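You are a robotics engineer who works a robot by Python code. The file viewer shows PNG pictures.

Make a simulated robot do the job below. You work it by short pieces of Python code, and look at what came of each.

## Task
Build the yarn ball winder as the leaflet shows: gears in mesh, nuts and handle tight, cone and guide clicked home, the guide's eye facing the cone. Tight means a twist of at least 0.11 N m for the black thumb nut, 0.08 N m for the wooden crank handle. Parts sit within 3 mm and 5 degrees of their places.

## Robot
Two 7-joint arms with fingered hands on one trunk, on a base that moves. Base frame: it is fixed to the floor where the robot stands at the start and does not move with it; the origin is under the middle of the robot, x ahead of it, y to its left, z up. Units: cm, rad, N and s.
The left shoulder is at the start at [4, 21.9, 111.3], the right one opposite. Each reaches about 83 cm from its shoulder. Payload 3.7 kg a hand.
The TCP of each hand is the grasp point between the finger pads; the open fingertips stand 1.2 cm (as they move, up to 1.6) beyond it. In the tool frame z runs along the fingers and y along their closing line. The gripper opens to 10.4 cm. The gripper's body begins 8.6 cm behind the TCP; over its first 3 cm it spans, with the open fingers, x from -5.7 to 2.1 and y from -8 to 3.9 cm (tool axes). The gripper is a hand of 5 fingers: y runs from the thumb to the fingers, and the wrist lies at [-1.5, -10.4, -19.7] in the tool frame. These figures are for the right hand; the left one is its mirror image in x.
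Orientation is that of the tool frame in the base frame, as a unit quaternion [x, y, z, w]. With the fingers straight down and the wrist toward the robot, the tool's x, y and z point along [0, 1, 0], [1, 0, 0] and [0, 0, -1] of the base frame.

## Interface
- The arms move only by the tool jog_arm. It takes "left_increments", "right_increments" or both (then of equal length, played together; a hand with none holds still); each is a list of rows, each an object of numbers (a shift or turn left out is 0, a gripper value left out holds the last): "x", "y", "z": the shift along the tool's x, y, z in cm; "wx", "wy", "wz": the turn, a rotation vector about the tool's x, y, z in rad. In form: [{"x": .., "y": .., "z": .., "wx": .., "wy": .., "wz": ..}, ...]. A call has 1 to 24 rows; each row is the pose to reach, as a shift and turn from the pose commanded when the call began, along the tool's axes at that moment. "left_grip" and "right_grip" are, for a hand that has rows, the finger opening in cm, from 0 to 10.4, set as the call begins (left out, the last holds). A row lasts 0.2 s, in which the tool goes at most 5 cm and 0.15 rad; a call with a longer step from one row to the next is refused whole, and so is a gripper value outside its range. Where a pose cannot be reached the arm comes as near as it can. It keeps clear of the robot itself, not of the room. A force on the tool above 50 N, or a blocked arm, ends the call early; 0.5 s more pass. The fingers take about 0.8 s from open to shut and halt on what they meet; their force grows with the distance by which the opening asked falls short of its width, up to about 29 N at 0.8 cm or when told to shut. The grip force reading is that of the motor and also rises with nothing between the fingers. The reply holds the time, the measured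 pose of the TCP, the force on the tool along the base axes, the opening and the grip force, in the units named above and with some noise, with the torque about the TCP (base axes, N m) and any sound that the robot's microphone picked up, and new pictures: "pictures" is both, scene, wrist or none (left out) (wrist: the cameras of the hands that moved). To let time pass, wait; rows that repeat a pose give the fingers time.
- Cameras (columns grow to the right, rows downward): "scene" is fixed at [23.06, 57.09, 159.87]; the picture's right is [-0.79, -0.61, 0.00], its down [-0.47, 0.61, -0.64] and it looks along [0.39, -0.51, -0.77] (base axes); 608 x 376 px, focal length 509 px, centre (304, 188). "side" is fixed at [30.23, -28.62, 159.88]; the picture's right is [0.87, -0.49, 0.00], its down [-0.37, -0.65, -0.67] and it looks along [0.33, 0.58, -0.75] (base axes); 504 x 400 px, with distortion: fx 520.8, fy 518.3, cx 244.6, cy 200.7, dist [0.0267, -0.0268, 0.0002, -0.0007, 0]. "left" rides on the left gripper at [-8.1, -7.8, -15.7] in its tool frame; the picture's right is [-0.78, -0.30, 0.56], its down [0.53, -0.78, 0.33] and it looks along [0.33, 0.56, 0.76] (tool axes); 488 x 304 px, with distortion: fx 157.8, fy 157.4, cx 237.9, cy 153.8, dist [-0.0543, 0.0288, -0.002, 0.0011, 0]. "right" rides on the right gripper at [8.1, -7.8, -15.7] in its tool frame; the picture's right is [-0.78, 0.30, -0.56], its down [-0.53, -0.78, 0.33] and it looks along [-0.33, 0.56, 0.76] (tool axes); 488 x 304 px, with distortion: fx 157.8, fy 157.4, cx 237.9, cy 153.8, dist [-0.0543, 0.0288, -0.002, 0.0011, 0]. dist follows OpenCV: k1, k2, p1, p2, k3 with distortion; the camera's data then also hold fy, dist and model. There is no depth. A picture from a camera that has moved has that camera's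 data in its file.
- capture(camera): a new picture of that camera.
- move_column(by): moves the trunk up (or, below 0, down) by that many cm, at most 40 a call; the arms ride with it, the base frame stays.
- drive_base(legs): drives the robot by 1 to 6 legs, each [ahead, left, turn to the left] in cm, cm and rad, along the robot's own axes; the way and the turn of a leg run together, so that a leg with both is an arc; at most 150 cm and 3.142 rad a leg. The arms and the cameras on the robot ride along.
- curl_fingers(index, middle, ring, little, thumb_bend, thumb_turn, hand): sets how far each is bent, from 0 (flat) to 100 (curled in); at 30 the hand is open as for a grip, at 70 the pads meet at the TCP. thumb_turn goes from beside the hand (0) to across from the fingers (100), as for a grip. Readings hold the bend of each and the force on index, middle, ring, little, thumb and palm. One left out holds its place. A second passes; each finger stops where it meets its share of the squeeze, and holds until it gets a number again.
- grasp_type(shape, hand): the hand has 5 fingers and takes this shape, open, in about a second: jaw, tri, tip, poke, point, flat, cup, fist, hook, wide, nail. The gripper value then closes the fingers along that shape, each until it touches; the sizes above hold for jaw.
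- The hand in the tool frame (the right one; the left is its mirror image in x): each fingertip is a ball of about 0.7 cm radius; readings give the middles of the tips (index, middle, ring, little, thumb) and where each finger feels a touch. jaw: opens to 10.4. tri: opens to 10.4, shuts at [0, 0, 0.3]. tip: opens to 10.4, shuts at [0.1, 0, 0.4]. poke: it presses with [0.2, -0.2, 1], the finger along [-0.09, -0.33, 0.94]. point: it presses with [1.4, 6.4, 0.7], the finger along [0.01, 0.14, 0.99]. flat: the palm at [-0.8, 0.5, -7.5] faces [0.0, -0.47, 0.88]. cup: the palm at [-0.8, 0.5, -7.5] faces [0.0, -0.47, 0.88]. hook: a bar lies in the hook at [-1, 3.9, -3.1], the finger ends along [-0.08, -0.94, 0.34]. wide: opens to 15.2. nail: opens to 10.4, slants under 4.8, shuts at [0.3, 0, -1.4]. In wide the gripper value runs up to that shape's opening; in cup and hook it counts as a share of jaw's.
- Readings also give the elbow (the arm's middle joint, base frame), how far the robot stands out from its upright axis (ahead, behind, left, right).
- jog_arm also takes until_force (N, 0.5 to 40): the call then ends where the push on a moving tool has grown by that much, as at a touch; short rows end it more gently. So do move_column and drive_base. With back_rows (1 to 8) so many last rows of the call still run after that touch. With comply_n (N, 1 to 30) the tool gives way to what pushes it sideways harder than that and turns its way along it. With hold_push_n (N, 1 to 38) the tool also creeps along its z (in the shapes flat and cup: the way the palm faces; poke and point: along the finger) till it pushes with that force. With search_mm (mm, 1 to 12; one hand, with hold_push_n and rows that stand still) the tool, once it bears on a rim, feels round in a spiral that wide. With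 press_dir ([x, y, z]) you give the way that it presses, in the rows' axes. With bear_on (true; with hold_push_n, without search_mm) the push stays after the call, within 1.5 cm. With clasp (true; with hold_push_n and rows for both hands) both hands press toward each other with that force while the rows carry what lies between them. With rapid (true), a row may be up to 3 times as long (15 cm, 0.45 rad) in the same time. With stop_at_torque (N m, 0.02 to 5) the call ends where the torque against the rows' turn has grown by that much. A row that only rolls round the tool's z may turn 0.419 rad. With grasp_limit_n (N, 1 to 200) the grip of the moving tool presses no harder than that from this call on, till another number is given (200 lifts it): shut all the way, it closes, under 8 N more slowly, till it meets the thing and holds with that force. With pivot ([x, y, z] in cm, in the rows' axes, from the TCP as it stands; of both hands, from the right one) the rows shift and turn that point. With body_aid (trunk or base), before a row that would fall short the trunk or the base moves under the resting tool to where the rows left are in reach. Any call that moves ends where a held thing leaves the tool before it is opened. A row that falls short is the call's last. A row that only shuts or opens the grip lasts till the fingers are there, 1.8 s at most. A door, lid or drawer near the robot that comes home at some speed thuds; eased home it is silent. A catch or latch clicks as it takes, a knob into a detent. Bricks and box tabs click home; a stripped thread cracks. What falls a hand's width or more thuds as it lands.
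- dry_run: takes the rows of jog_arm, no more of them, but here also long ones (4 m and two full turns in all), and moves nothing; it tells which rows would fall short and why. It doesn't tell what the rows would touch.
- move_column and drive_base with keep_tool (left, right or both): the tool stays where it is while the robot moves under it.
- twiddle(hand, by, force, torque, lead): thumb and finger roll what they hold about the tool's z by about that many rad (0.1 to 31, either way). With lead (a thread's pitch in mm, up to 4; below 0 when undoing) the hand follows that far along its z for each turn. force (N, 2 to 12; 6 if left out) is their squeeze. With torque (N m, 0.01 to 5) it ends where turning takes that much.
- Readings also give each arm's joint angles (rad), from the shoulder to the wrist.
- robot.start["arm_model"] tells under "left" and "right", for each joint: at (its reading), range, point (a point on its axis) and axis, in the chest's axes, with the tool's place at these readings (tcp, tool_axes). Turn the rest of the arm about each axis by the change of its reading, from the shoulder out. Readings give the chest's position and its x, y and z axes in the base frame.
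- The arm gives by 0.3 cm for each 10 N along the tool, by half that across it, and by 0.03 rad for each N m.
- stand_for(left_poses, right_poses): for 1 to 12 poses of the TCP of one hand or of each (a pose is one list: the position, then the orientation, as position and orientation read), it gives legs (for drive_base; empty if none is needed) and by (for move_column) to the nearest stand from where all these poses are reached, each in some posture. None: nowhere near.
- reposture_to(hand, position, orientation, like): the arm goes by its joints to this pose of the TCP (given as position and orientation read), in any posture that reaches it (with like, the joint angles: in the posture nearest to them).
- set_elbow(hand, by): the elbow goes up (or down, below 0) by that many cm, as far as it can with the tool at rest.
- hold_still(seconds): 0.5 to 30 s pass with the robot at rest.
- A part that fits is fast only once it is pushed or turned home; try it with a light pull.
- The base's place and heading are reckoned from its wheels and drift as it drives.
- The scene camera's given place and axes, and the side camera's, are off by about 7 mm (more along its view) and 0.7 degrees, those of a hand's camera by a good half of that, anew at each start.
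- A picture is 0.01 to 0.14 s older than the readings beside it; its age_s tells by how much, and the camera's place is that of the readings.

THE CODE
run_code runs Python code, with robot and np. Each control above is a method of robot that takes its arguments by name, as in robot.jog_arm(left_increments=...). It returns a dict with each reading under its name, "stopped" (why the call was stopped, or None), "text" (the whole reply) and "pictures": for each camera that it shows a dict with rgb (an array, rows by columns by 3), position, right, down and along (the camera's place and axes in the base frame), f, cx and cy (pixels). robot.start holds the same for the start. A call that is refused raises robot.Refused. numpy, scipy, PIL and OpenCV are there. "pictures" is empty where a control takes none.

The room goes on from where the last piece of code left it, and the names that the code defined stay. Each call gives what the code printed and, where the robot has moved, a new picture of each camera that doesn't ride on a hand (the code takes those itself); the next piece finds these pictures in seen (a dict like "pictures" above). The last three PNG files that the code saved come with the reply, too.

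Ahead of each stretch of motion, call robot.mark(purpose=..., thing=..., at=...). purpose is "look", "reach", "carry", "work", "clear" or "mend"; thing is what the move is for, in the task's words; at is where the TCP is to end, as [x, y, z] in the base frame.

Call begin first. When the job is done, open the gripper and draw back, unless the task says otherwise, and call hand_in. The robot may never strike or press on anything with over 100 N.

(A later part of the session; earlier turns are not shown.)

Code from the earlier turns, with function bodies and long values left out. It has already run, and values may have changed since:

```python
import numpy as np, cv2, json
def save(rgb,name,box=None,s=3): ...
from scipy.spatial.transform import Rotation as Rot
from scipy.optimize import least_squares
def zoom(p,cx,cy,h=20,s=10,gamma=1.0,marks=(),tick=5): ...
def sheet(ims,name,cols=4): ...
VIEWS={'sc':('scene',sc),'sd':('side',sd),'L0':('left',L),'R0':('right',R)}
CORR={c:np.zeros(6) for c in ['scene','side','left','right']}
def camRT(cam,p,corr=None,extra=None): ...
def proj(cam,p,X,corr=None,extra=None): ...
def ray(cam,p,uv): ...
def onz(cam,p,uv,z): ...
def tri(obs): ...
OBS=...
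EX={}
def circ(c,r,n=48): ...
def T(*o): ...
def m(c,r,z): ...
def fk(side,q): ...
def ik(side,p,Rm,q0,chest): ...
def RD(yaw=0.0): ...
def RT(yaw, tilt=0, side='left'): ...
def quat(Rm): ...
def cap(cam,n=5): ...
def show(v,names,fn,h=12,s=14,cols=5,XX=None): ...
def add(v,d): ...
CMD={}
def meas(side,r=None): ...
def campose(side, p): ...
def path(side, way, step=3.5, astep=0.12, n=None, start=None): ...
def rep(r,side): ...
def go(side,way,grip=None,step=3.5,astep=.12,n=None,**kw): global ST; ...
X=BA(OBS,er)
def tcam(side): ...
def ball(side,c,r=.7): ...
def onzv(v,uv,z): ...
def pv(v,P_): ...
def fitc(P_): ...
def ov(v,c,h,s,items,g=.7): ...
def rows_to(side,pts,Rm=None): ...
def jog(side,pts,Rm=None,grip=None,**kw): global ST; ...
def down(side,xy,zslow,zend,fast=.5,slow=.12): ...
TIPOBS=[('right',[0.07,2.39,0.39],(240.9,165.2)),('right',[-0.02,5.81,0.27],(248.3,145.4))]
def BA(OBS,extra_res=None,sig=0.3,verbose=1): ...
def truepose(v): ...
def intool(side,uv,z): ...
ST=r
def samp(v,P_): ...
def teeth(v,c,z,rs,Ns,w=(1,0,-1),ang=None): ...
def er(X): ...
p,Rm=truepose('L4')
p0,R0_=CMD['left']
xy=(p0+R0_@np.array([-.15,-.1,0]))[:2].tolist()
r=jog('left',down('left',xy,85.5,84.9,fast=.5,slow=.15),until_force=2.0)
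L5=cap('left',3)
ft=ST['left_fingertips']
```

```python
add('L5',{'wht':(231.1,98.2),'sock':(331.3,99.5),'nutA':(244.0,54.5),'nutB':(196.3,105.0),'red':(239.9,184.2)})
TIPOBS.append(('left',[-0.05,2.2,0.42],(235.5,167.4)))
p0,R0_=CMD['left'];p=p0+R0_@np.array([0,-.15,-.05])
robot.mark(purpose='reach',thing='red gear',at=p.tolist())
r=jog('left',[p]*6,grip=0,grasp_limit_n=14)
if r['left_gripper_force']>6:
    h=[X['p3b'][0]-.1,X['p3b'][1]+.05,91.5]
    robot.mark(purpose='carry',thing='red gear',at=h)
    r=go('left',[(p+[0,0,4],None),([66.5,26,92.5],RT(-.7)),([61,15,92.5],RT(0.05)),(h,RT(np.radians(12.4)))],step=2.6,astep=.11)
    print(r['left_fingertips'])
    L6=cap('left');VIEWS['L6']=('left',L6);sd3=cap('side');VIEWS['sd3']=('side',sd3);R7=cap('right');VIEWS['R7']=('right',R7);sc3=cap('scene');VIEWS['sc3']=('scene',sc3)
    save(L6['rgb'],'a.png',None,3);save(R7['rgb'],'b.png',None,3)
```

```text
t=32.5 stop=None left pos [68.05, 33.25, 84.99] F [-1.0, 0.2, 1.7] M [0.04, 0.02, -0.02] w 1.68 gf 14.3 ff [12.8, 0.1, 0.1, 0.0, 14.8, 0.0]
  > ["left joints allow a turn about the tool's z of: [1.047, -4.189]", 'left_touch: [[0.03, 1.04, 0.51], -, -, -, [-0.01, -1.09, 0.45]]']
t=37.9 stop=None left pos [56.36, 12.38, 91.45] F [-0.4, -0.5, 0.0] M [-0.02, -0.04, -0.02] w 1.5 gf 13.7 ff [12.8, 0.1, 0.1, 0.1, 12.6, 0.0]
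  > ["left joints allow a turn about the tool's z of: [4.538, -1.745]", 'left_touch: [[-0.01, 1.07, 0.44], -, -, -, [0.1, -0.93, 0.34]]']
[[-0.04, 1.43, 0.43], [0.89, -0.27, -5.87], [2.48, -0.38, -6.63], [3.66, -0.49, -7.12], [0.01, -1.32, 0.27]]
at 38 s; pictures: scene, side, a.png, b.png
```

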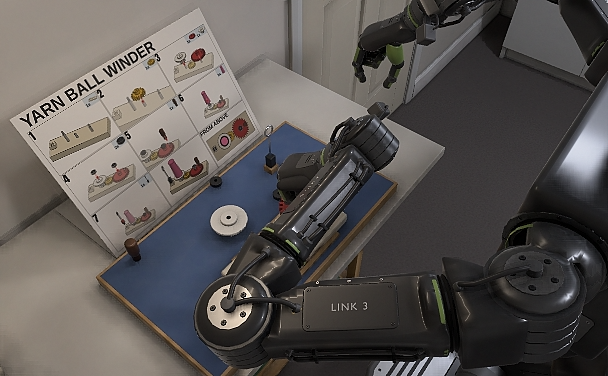

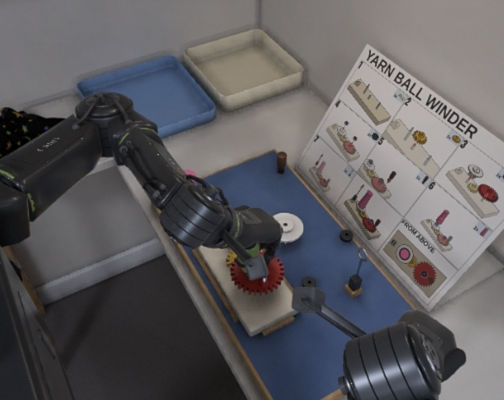

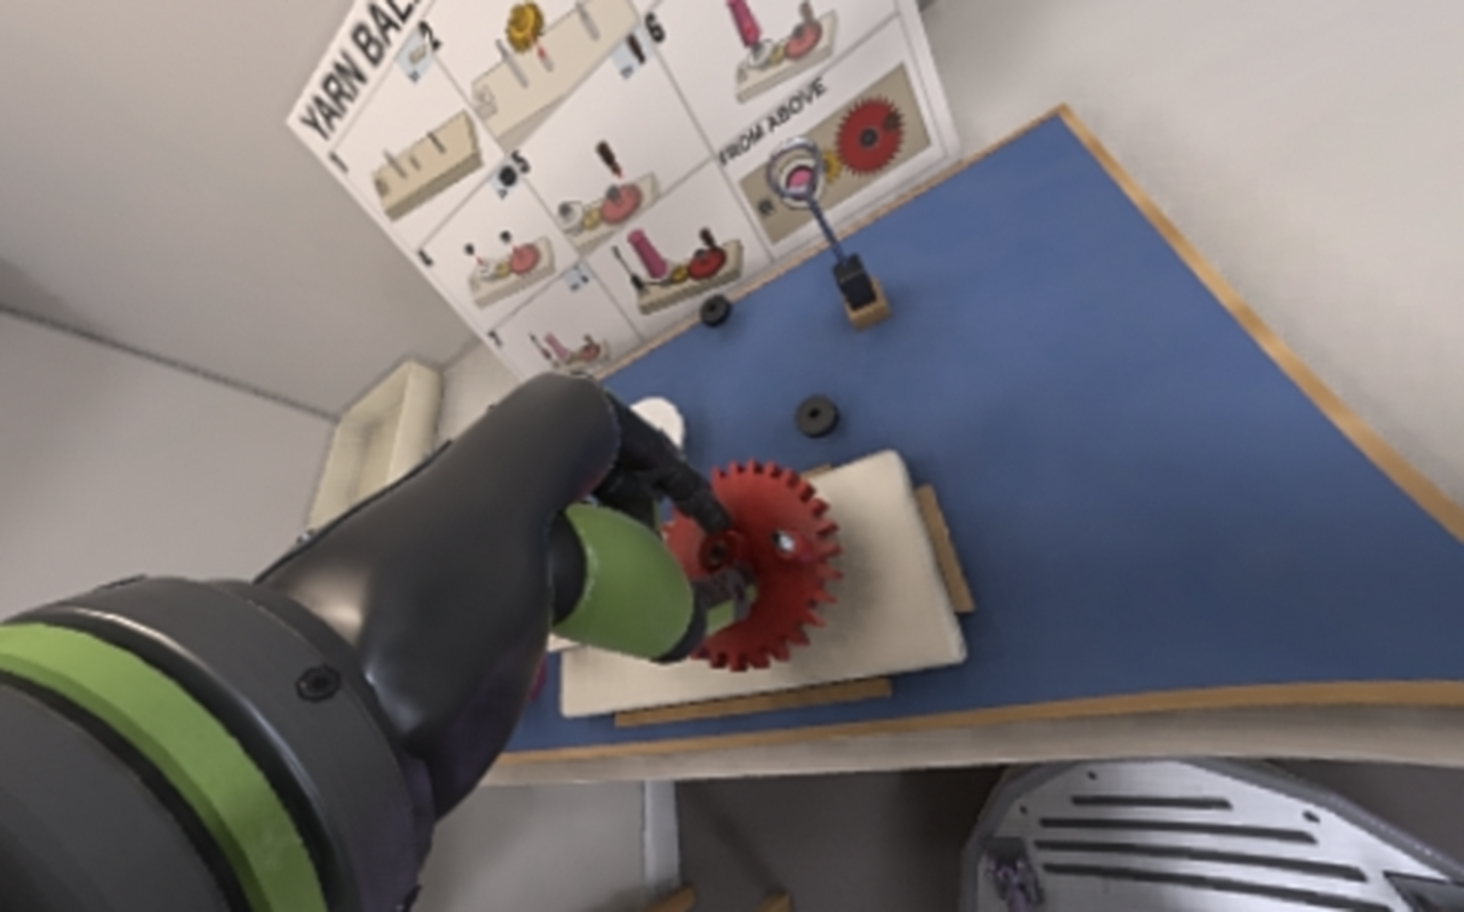

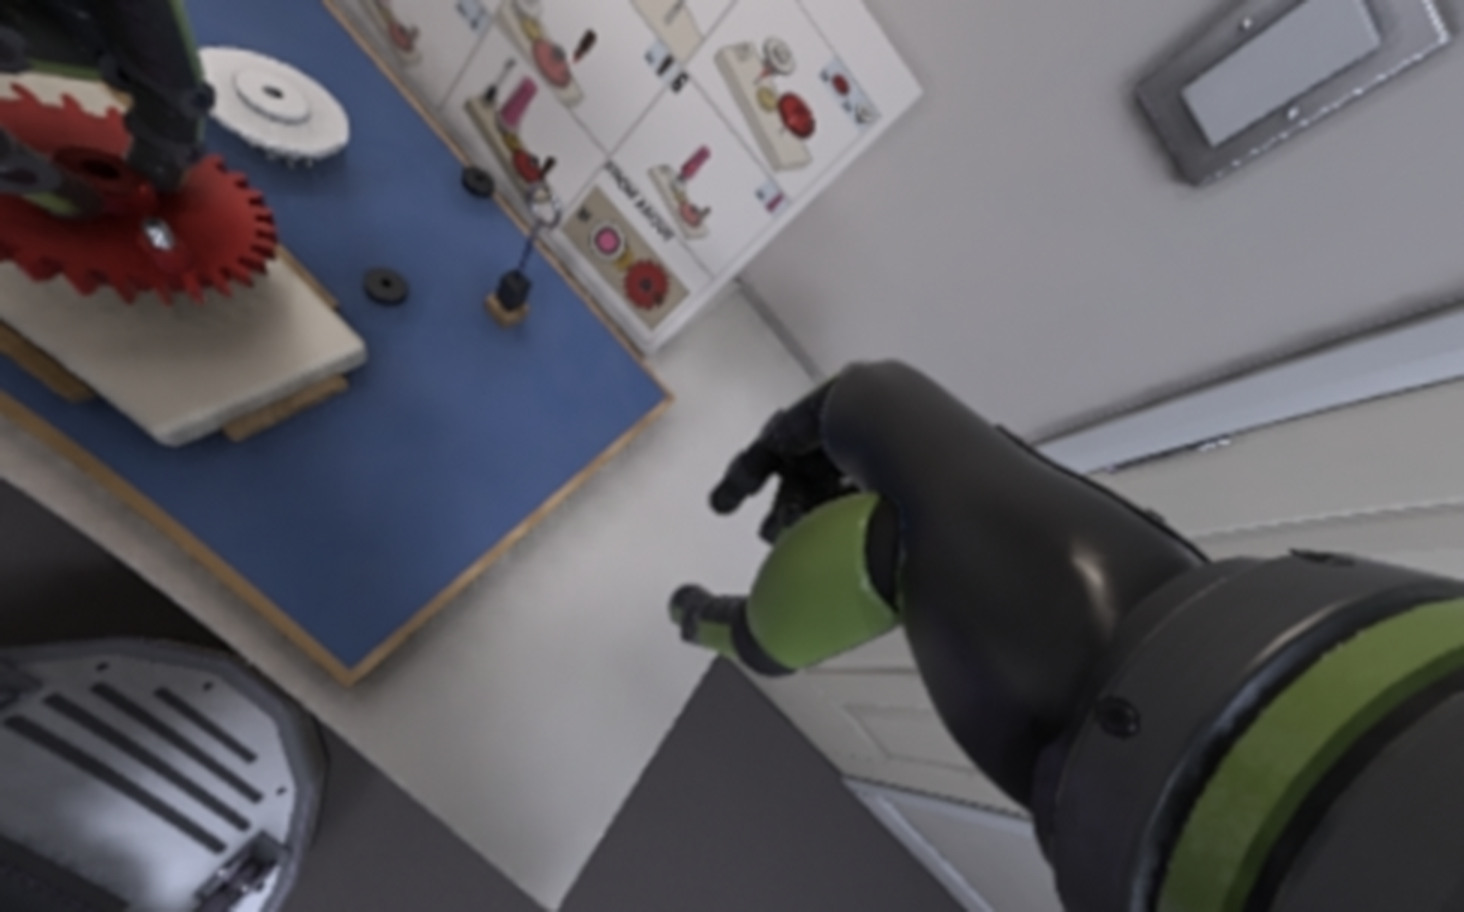

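```python
X['rh']=np.array([56.45,12.4,91.4])
X['matNR']=T(('sc',(393.5,183.0)),('L1',(469,111)))
show('L6',['nutA','nutB','matFR','rh'],'a.png',h=12,s=14,cols=4)
show('R7',['nutA','nutB','matFR','wht','rh','matNR'],'b.png',h=12,s=14,cols=3)
it=[m(X['rh'],4.5,90.2),m(X['rh'],4.5,89.4),m(X['rh'],.9,91.4)]
sheet([ov('L6',X['rh']-[0,0,1],40,8,it),ov('R7',X['rh']-[0,0,1]+[1,-1,0],53,6,it),ov('sd3',X['rh']-[0,0,1],32,10,it)],'c.png',2)
```

```text
at 38 s; pictures: a.png, b.png, c.png
```

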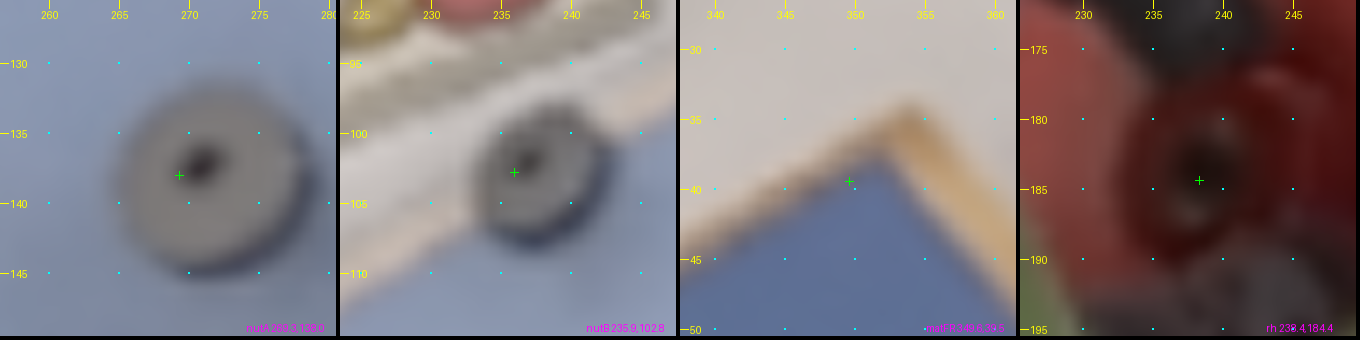

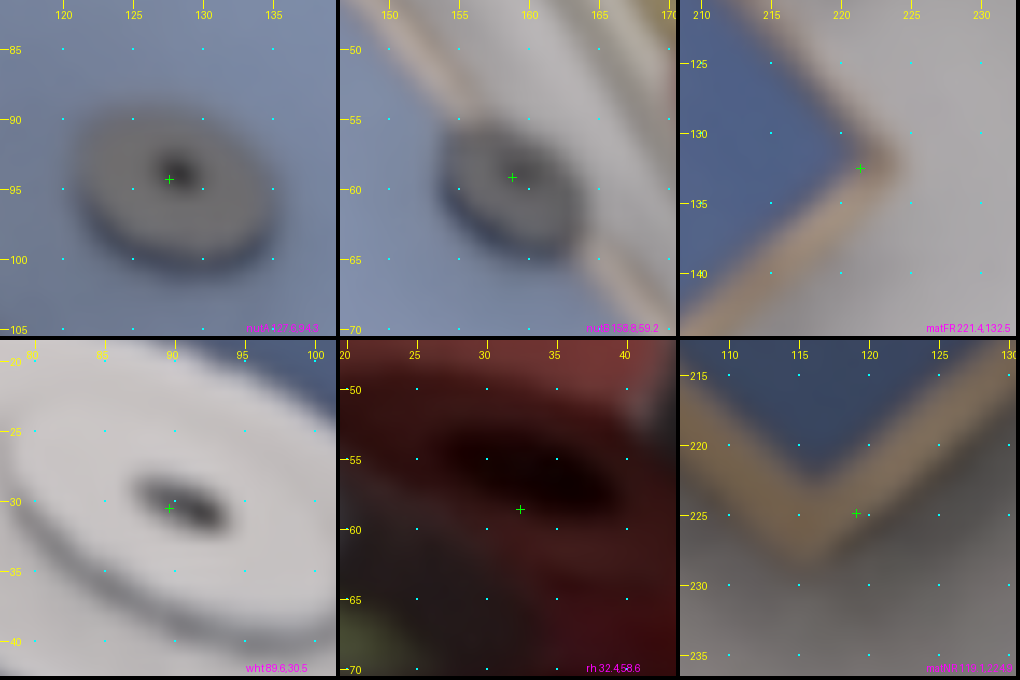

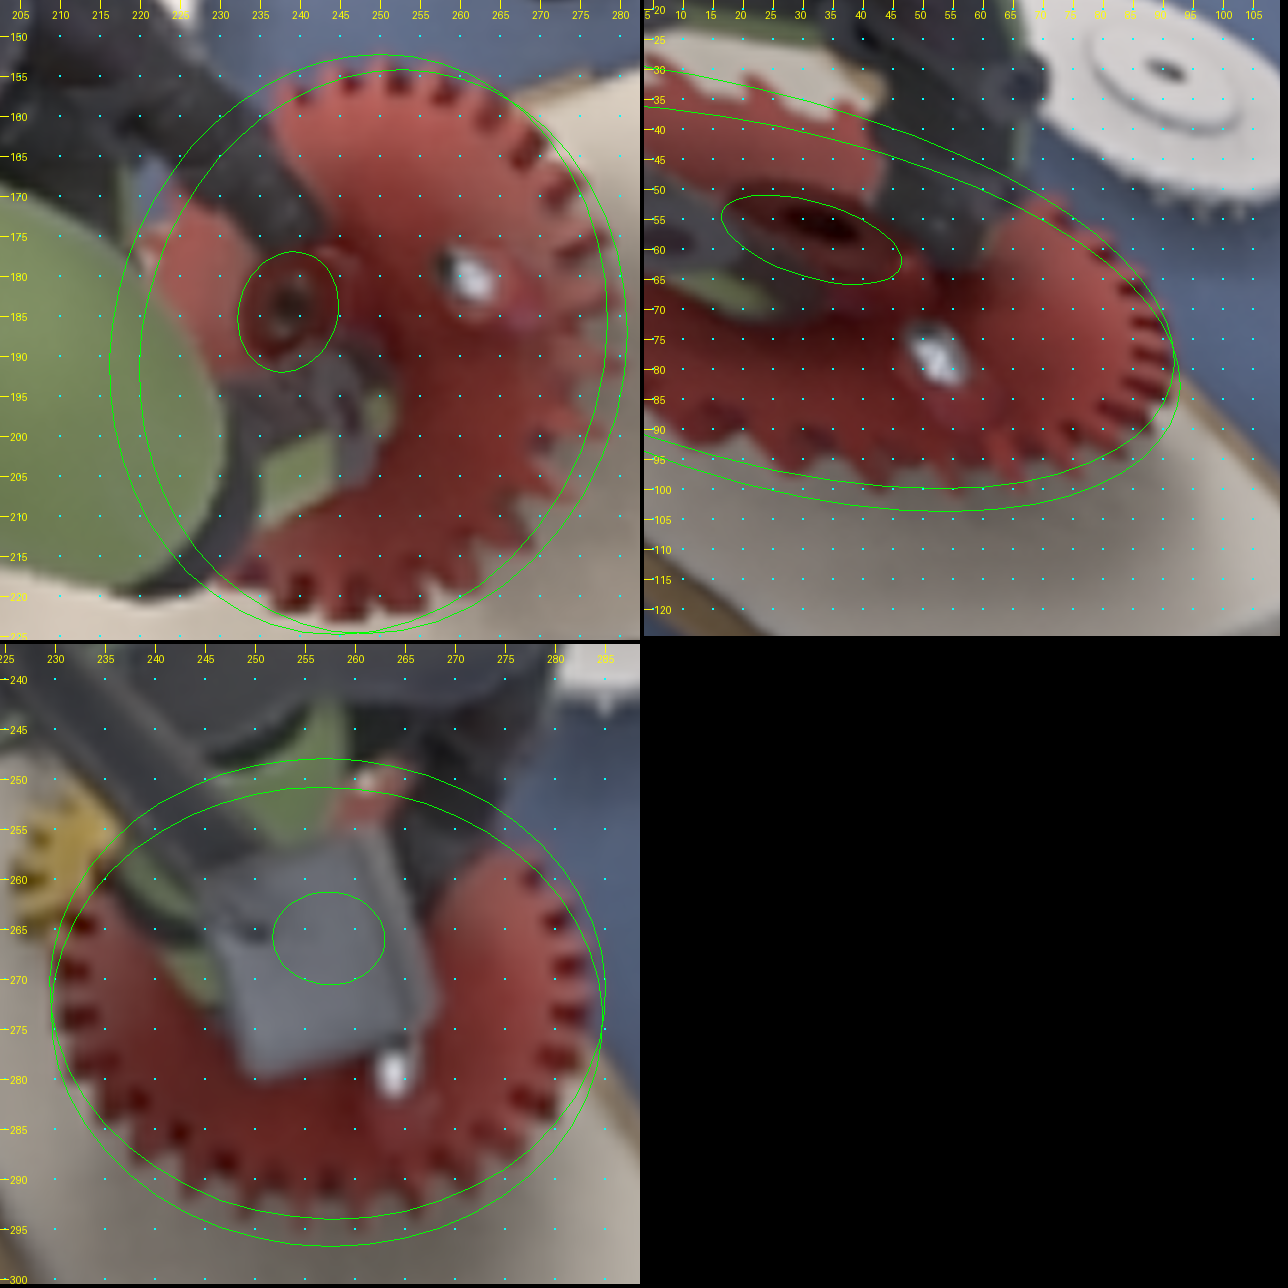

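```python
import inspect
EXS={'left':np.array([.15,.15,.15,.003,.003,.003]),'right':np.array([.1,.1,.1,.0025,.0025,.0025])}
def BA(OBS,extra_res=None,sig=0.3,verbose=1,only=None):
    cams=list(CORR);names=list(OBS);hv=[v for v in VIEWS if VIEWS[v][0] in('left','right') and any(v in OBS[n] for n in names)]
    X0=[X[n] if n in X else tri([(VIEWS[v][0],VIEWS[v][1],uv) for v,uv in OBS[n].items()]) for n in names]
    x0=np.r_[np.concatenate([CORR[c] for c in cams]),np.concatenate([EX.get(v,np.zeros(6)) for v in hv]),np.concatenate(X0)]
    TC={s:tcam(s) for s in('left','right')}
    def unpack(x):
        co={c:x[6*i:6*i+6] for i,c in enumerate(cams)};k=6*len(cams)
        ex={v:x[k+6*i:k+6*i+6] for i,v in enumerate(hv)};k+=6*len(hv)
        return co,ex,{n:x[k+3*i:k+3*i+3] for i,n in enumerate(names)}
    NS={v:[n for n in names if v in OBS[n]] for v in VIEWS};UV={v:np.array([OBS[n][v] for n in NS[v]]) for v in VIEWS}
    def f(x):
        co,ex,X=unpack(x);r=[]
        for v,(c,p) in VIEWS.items():
            if NS[v]: r.append(((proj(c,p,[X[n] for n in NS[v]],co[c],ex.get(v))-UV[v])/sig).ravel())
        for c in cams:
            s=1 if c in('scene','side') else .6
            r.append(co[c]/(s*np.array([.45,.45,.9,.008,.008,.008])))
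        for v in hv: r.append(ex[v]/(EXS[VIEWS[v][0]]*(2 if v in('L0','R0') else 1)))
        for s,c,uv in TIPOBS: r.append((proj(s,TC[s],c,co[s])-uv)/.4)
        if extra_res: r.append(np.array(extra_res(X)))
        return np.concatenate(r)
    s=least_squares(f,x0,loss='soft_l1',f_scale=2,x_scale='jac')
    co,ex,XX=unpack(s.x)
    for c in cams: CORR[c]=co[c].copy()
    EX.update(ex);X.update(XX)
    if verbose:
        print('cost',s.cost)
        for c in cams: print(c,np.round(co[c],4))
        for n in names:
            e={v:np.round(pv(v,X[n])-OBS[n][v],1).tolist() for v in OBS[n]}
            print(n,np.round(X[n],2),{v:a for v,a in e.items() if max(map(abs,a))>=.5})
        print({v:ex[v][:3].round(2).tolist() for v in hv[-6:]})
add('L6',{'nutA':(270.9,137.3),'nutB':(237.0,102.1),'matFR':(351.7,37.0),'rh':(238.4,183.8)})
add('R7',{'nutA':(128.1,93.8),'nutB':(159.3,58.5),'matFR':(221.6,132.2),'wht':(90.5,30.3),'rh':(32.6,55.8),'matNR':(116.1,223.0)})
add('sc',{'matNR':(393.6,183.0)})
BA(OBS,er)
p,Rm=truepose('L6');print(p,Rm.T@(X['rh']-p),CMD['left'][0],np.degrees(Rot.from_matrix(CMD['left'][1].T@Rm).as_rotvec()))
def gearfit(views,c0,N,rp,dz,w=(1,-.5,-.5),free_tilt=True):
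    a=np.radians(np.arange(0,360,1.5));rs=np.linspace(rp-.1,rp+.15,3)
    loc=np.stack([np.outer(rs,np.cos(a)),np.outer(rs,np.sin(a)),np.full((3,len(a)),-dz)],-1)
    out={}
    for v in views:
        s=(samp(v,np.array(c0)+loc)@np.array(w,float)).mean(0)
        k=int(round(240/N));s=s-np.convolve(np.r_[s[-k:],s,s[:k]],np.ones(2*k+1)/(2*k+1),'valid')
        F=(s*np.exp(1j*N*a)).reshape(8,-1).mean(1)
        out[v]=[(int(22.5+45*i),round(float(abs(f)),1),round(float(np.degrees(np.angle(f))/N%(360/N)),1)) for i,f in enumerate(F)]
        print(v,out[v])
gearfit(['L6','R7','sd3'],X['rh'],28,4.2,1.22,w=(1,0,0))
it=[m(X['rh'],4.45,X['rh'][2]-1.22),m(X['rh'],4.45,X['rh'][2]-2.02),m(X['rh'],.9,X['rh'][2])]
sheet([ov('L6',X['rh']-[0,0,1],40,8,it),ov('R7',X['rh']-[0,0,1]+[1,-1,0],53,6,it),ov('sd3',X['rh']-[0,0,1],32,10,it)],'c.png',2)
```

```text
cost 37.4208966185388
scene [ 0.5613 -0.3465 -0.6085  0.0054  0.0003 -0.006 ]
side [ 0.505  -0.6165 -0.1451  0.0066  0.003   0.0045]
left [-0.0546  0.037   0.4637 -0.0037  0.0038  0.0017]
right [-0.0753  0.2125  0.5774 -0.0014  0.0001  0.0042]
yel [59.11 -2.31 84.72] {}
nutA [65.31  9.43 84.05] {}
nutB [77.33 14.69 84.07] {}
wht [67.58 20.93 86.27] {}
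red [68.33 33.3  84.89] {}
sock [56.64 28.1  86.18] {}
cone [55.09 35.83 92.03] {}
matFR [77.89 -8.06 82.65] {'L2': [0.2, 0.5]}
matFL [78.59 42.39 82.62] {}
leafTL [ 95.62  37.82 106.42] {}
p1b [56.54 22.34 84.88] {}
p2b [56.5  18.69 84.87] {}
p3b [56.49 12.38 84.89] {}
yh [56.6  18.74 90.15] {}
yel2 [56.49 18.66 86.78] {}
rh [56.59 12.66 91.32] {}
matNR [49.38 -7.84 82.54] {}
{'R5': [-0.04, 0.03, 0.05], 'L2': [-0.03, -0.07, 0.05], 'L4': [0.02, 0.01, -0.12], 'L5': [-0.02, -0.02, -0.04], 'L6': [-0.12, 0.02, 0.14], 'R7': [-0.01, 0.06, -0.05]}
[56.68758715 12.45446765 91.53986988] [ 0.22071544 -0.05176132  0.22066407] [56.34744327 12.44998263 91.5       ] [0.02180996 0.35705184 0.17922565]
L6 [(22, 3.2, 3.8), (67, 1.4, 4.6), (112, 3.0, 10.9), (157, 8.8, 1.2), (202, 4.4, 0.7), (247, 7.4, 3.8), (292, 14.0, 3.5), (337, 12.8, 2.9)]
R7 [(22, 4.0, 4.2), (67, 3.7, 6.1), (112, 2.4, 8.8), (157, 0.0, 0.0), (202, 3.9, 3.0), (247, 5.4, 3.9), (292, 9.1, 3.0), (337, 12.3, 3.2)]
sd3 [(22, 4.7, 2.8), (67, 7.0, 6.9), (112, 5.4, 12.4), (157, 9.2, 2.9), (202, 2.8, 3.4), (247, 5.2, 3.3), (292, 7.6, 2.6), (337, 9.8, 3.0)]
at 38 s; pictures: c.png
```

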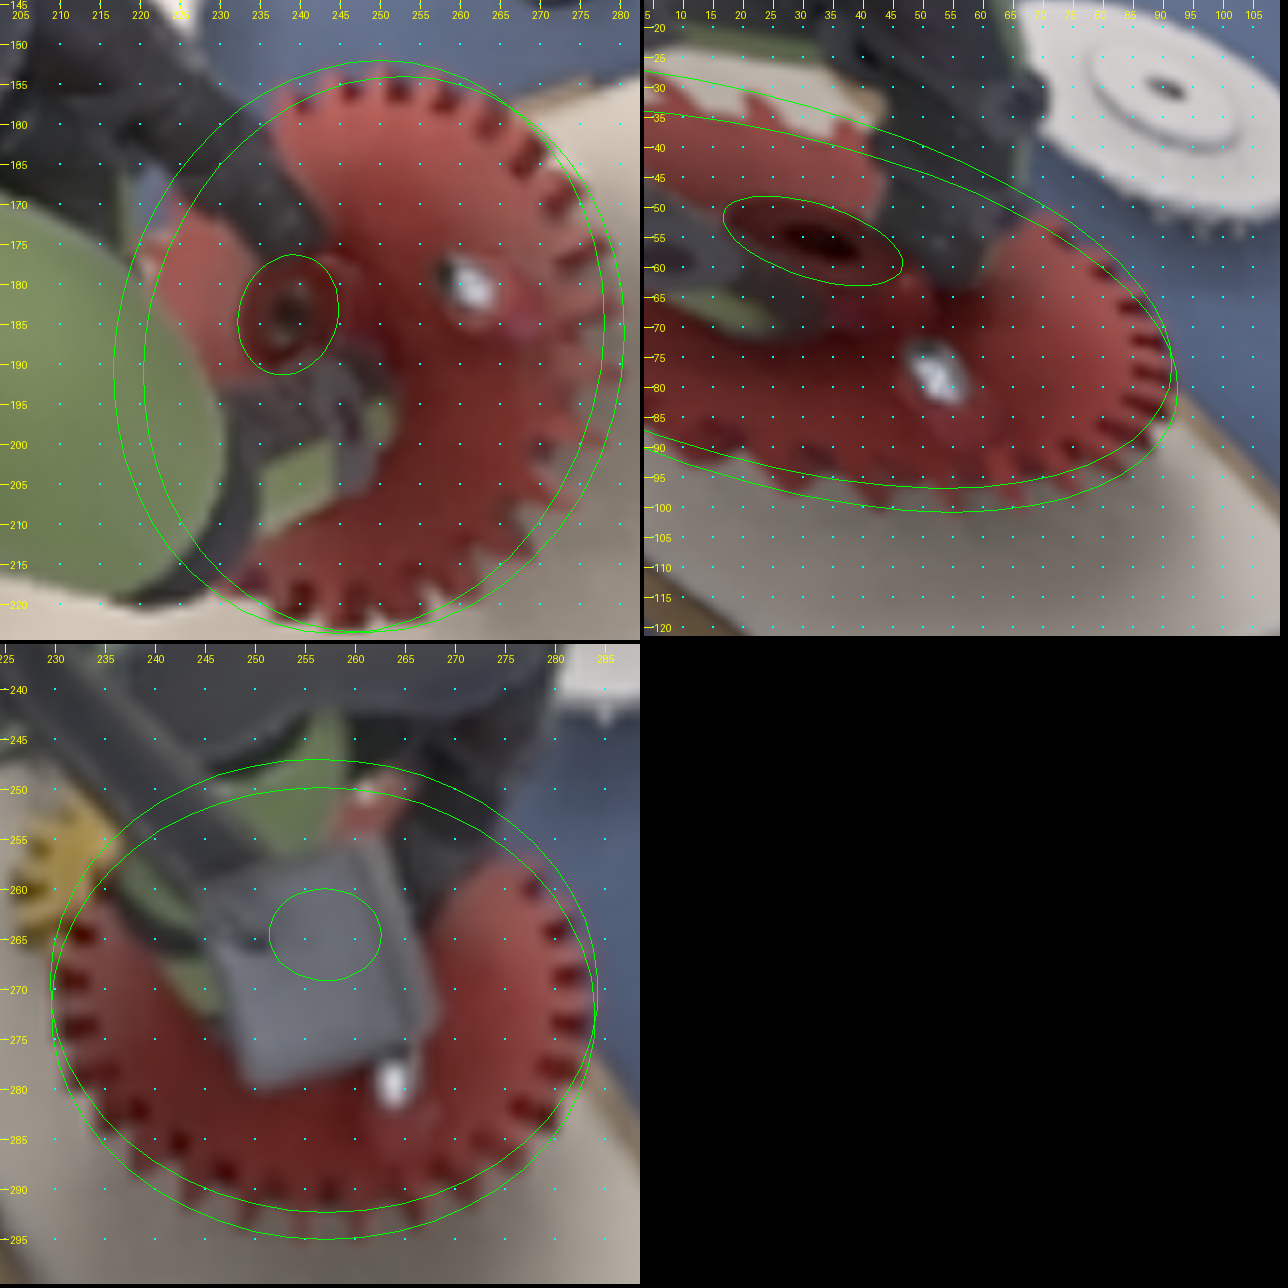

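```python
p=CMD['left'][0];xy=[p[0]-.10,p[1]-.27]
robot.mark(purpose='carry',thing='red gear',at=xy+[87.0])
pts=[[p[0]-.05,p[1]-.14,91.3],xy+[91.05],xy+[90.75]]+[xy+[z] for z in np.linspace(90.55,86.7,21)]
r=jog('left',pts,Rm=RT(np.radians(13.1)),until_force=3)
def snap(n=3,cams=('left','right','side')):
    out={}
    for c in cams:
        k=c[:2]+str(len(VIEWS));VIEWS[k]=(c,cap(c,n));out[c]=k
    return out
V=snap();EX[V['right']]=EX['R7'].copy()
c=X['p3b'];it=[m(c,4.45,85.7),m(c,.9,86.92)]
sheet([ov(V['left'],c+[0,0,1],40,8,it),ov(V['right'],c+[0,0,1],53,6,it),ov(V['side'],c+[0,0,1],32,10,it)],'c.png',2)
```

```text
t=43.1 stop=stopped in row 23 (left hand): the force on the tool changed by as much as was asked; the commanded pose now lies on the row's line, as far along as the tool got left pos [56.31, 11.95, 87.15] F [0.2, -1.1, 0.3] M [0.02, -0.03, 0.01] w 1.53 gf 14.1 ff [13.3, 0.0, 0.0, 0.0, 12.1, 0.1]
  > ["left joints allow a turn about the tool's z of: [4.538, -1.222]", "stopped in row 23 (left hand): the force on the tool changed by as much as was asked; the commanded pose now lies on the row's line, as far along as the tool got", 'left_touch: [[-0.07, 1.1, 0.4], -, -, -, [0.1, -0.9, 0.28]]']
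at 43 s; pictures: scene, side, c.png
```

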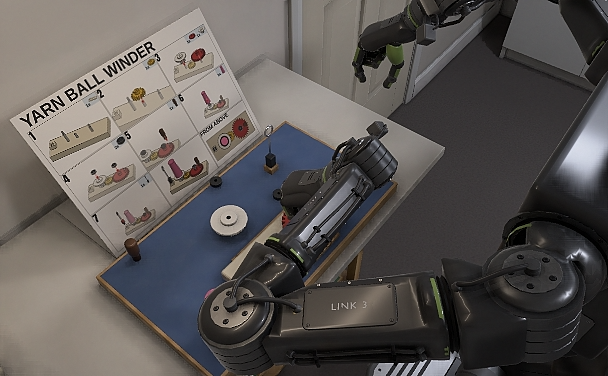

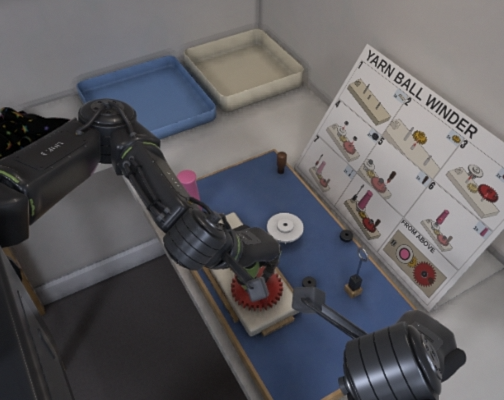

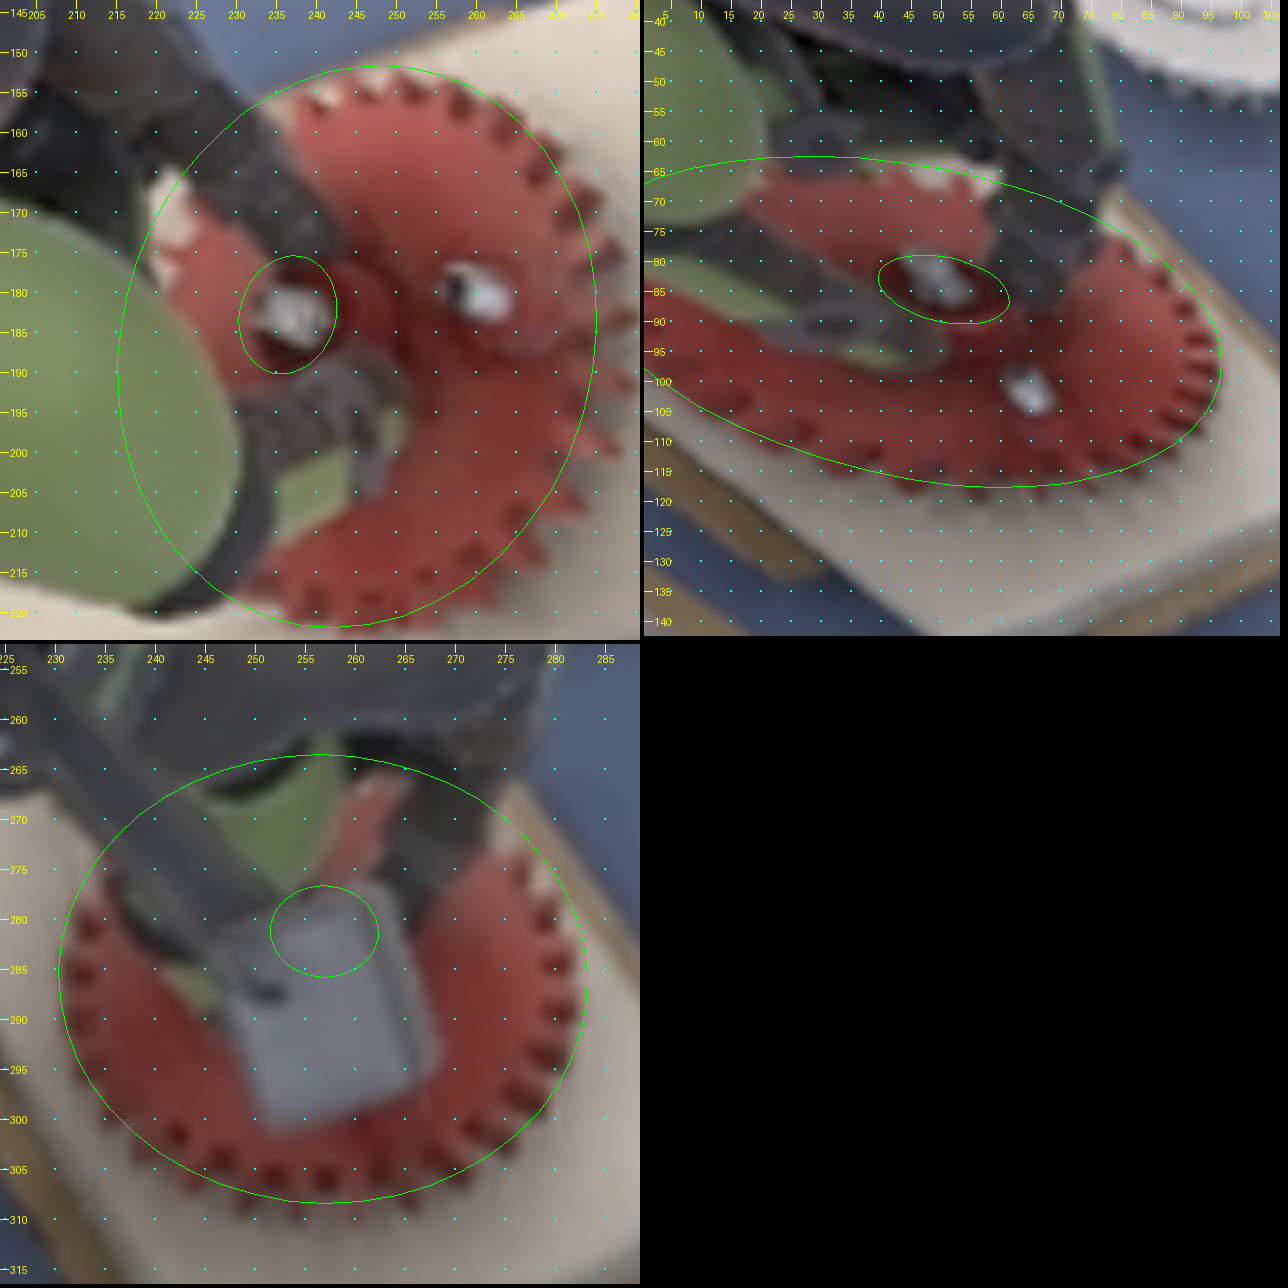

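```python
p=CMD['left'][0]
robot.mark(purpose='clear',thing='red gear',at=(p+[0,0,4]).tolist())
r=jog('left',[p+[0,0,.02],p+[0,0,.06],p+[0,0,.15],p+[0,0,.8],p+[0,0,2.2]],grip=3.0)
h=[X['wht'][0]-.25,X['wht'][1]-.05,89.6]
robot.mark(purpose='reach',thing='white gear',at=h)
r=go('left',[(p+[.3,0,5.5],None),([64,18,93],RT(-.3)),(h,RT(np.radians(-35)))],grip=7.8,step=3)
print(r['left_fingertips'])
V=snap(4,('left','right','side','scene'));EX[V['right']]=EX['R7'].copy();print(V)
save(VIEWS[V['left']][1]['rgb'],'a.png',None,3)
X['red2']=np.r_[X['p3b'][:2],86.92]
show(V['left'],['wht','nutA','nutB','yel2','red2','matFR','p1b','sock'],'b.png',h=14,s=12,cols=4)
c=X['wht'];it=[m(c,1.8,82.87),m(c,3.35,85.7),m(c,3.35,85.35),m(c,1.5,86.27)]
sheet([ov(V['left'],c-[0,0,1],34,10,it),ov('R7',c-[0,0,1],34,10,it),ov('sd',c-[0,0,1],24,14,it),ov('R2',c-[0,0,2]+[0,-1,0],42,8,it)],'c.png',2)
```

```text
t=45.2 stop=None left pos [56.31, 12.12, 89.5] F [0.0, -0.6, -0.1] M [0.0, -0.02, 0.0] w 2.93 gf 0.1 ff [0.1, 0.0, 0.1, 0.0, 0.0, 0.0]
  > ["left joints allow a turn about the tool's z of: [4.538, -1.222]"]
t=48.0 stop=None left pos [67.26, 21.08, 89.57] F [0.2, -0.5, 0.2] M [0.0, 0.0, -0.03] w 7.72 gf 0.1 ff [0.0, 0.1, 0.1, 0.0, 0.0, 0.0]
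  > ["left joints allow a turn about the tool's z of: [2.793, -2.967]"]
[[-0.02, 4.6, 0.4], [0.81, -0.48, -4.71], [2.41, -0.71, -5.6], [3.71, -0.8, -6.15], [-0.01, -4.63, 0.35]]
{'left': 'le23', 'right': 'ri24', 'side': 'si25', 'scene': 'sc26'}
at 48 s; pictures: scene, side, a.png, b.png, c.png
```

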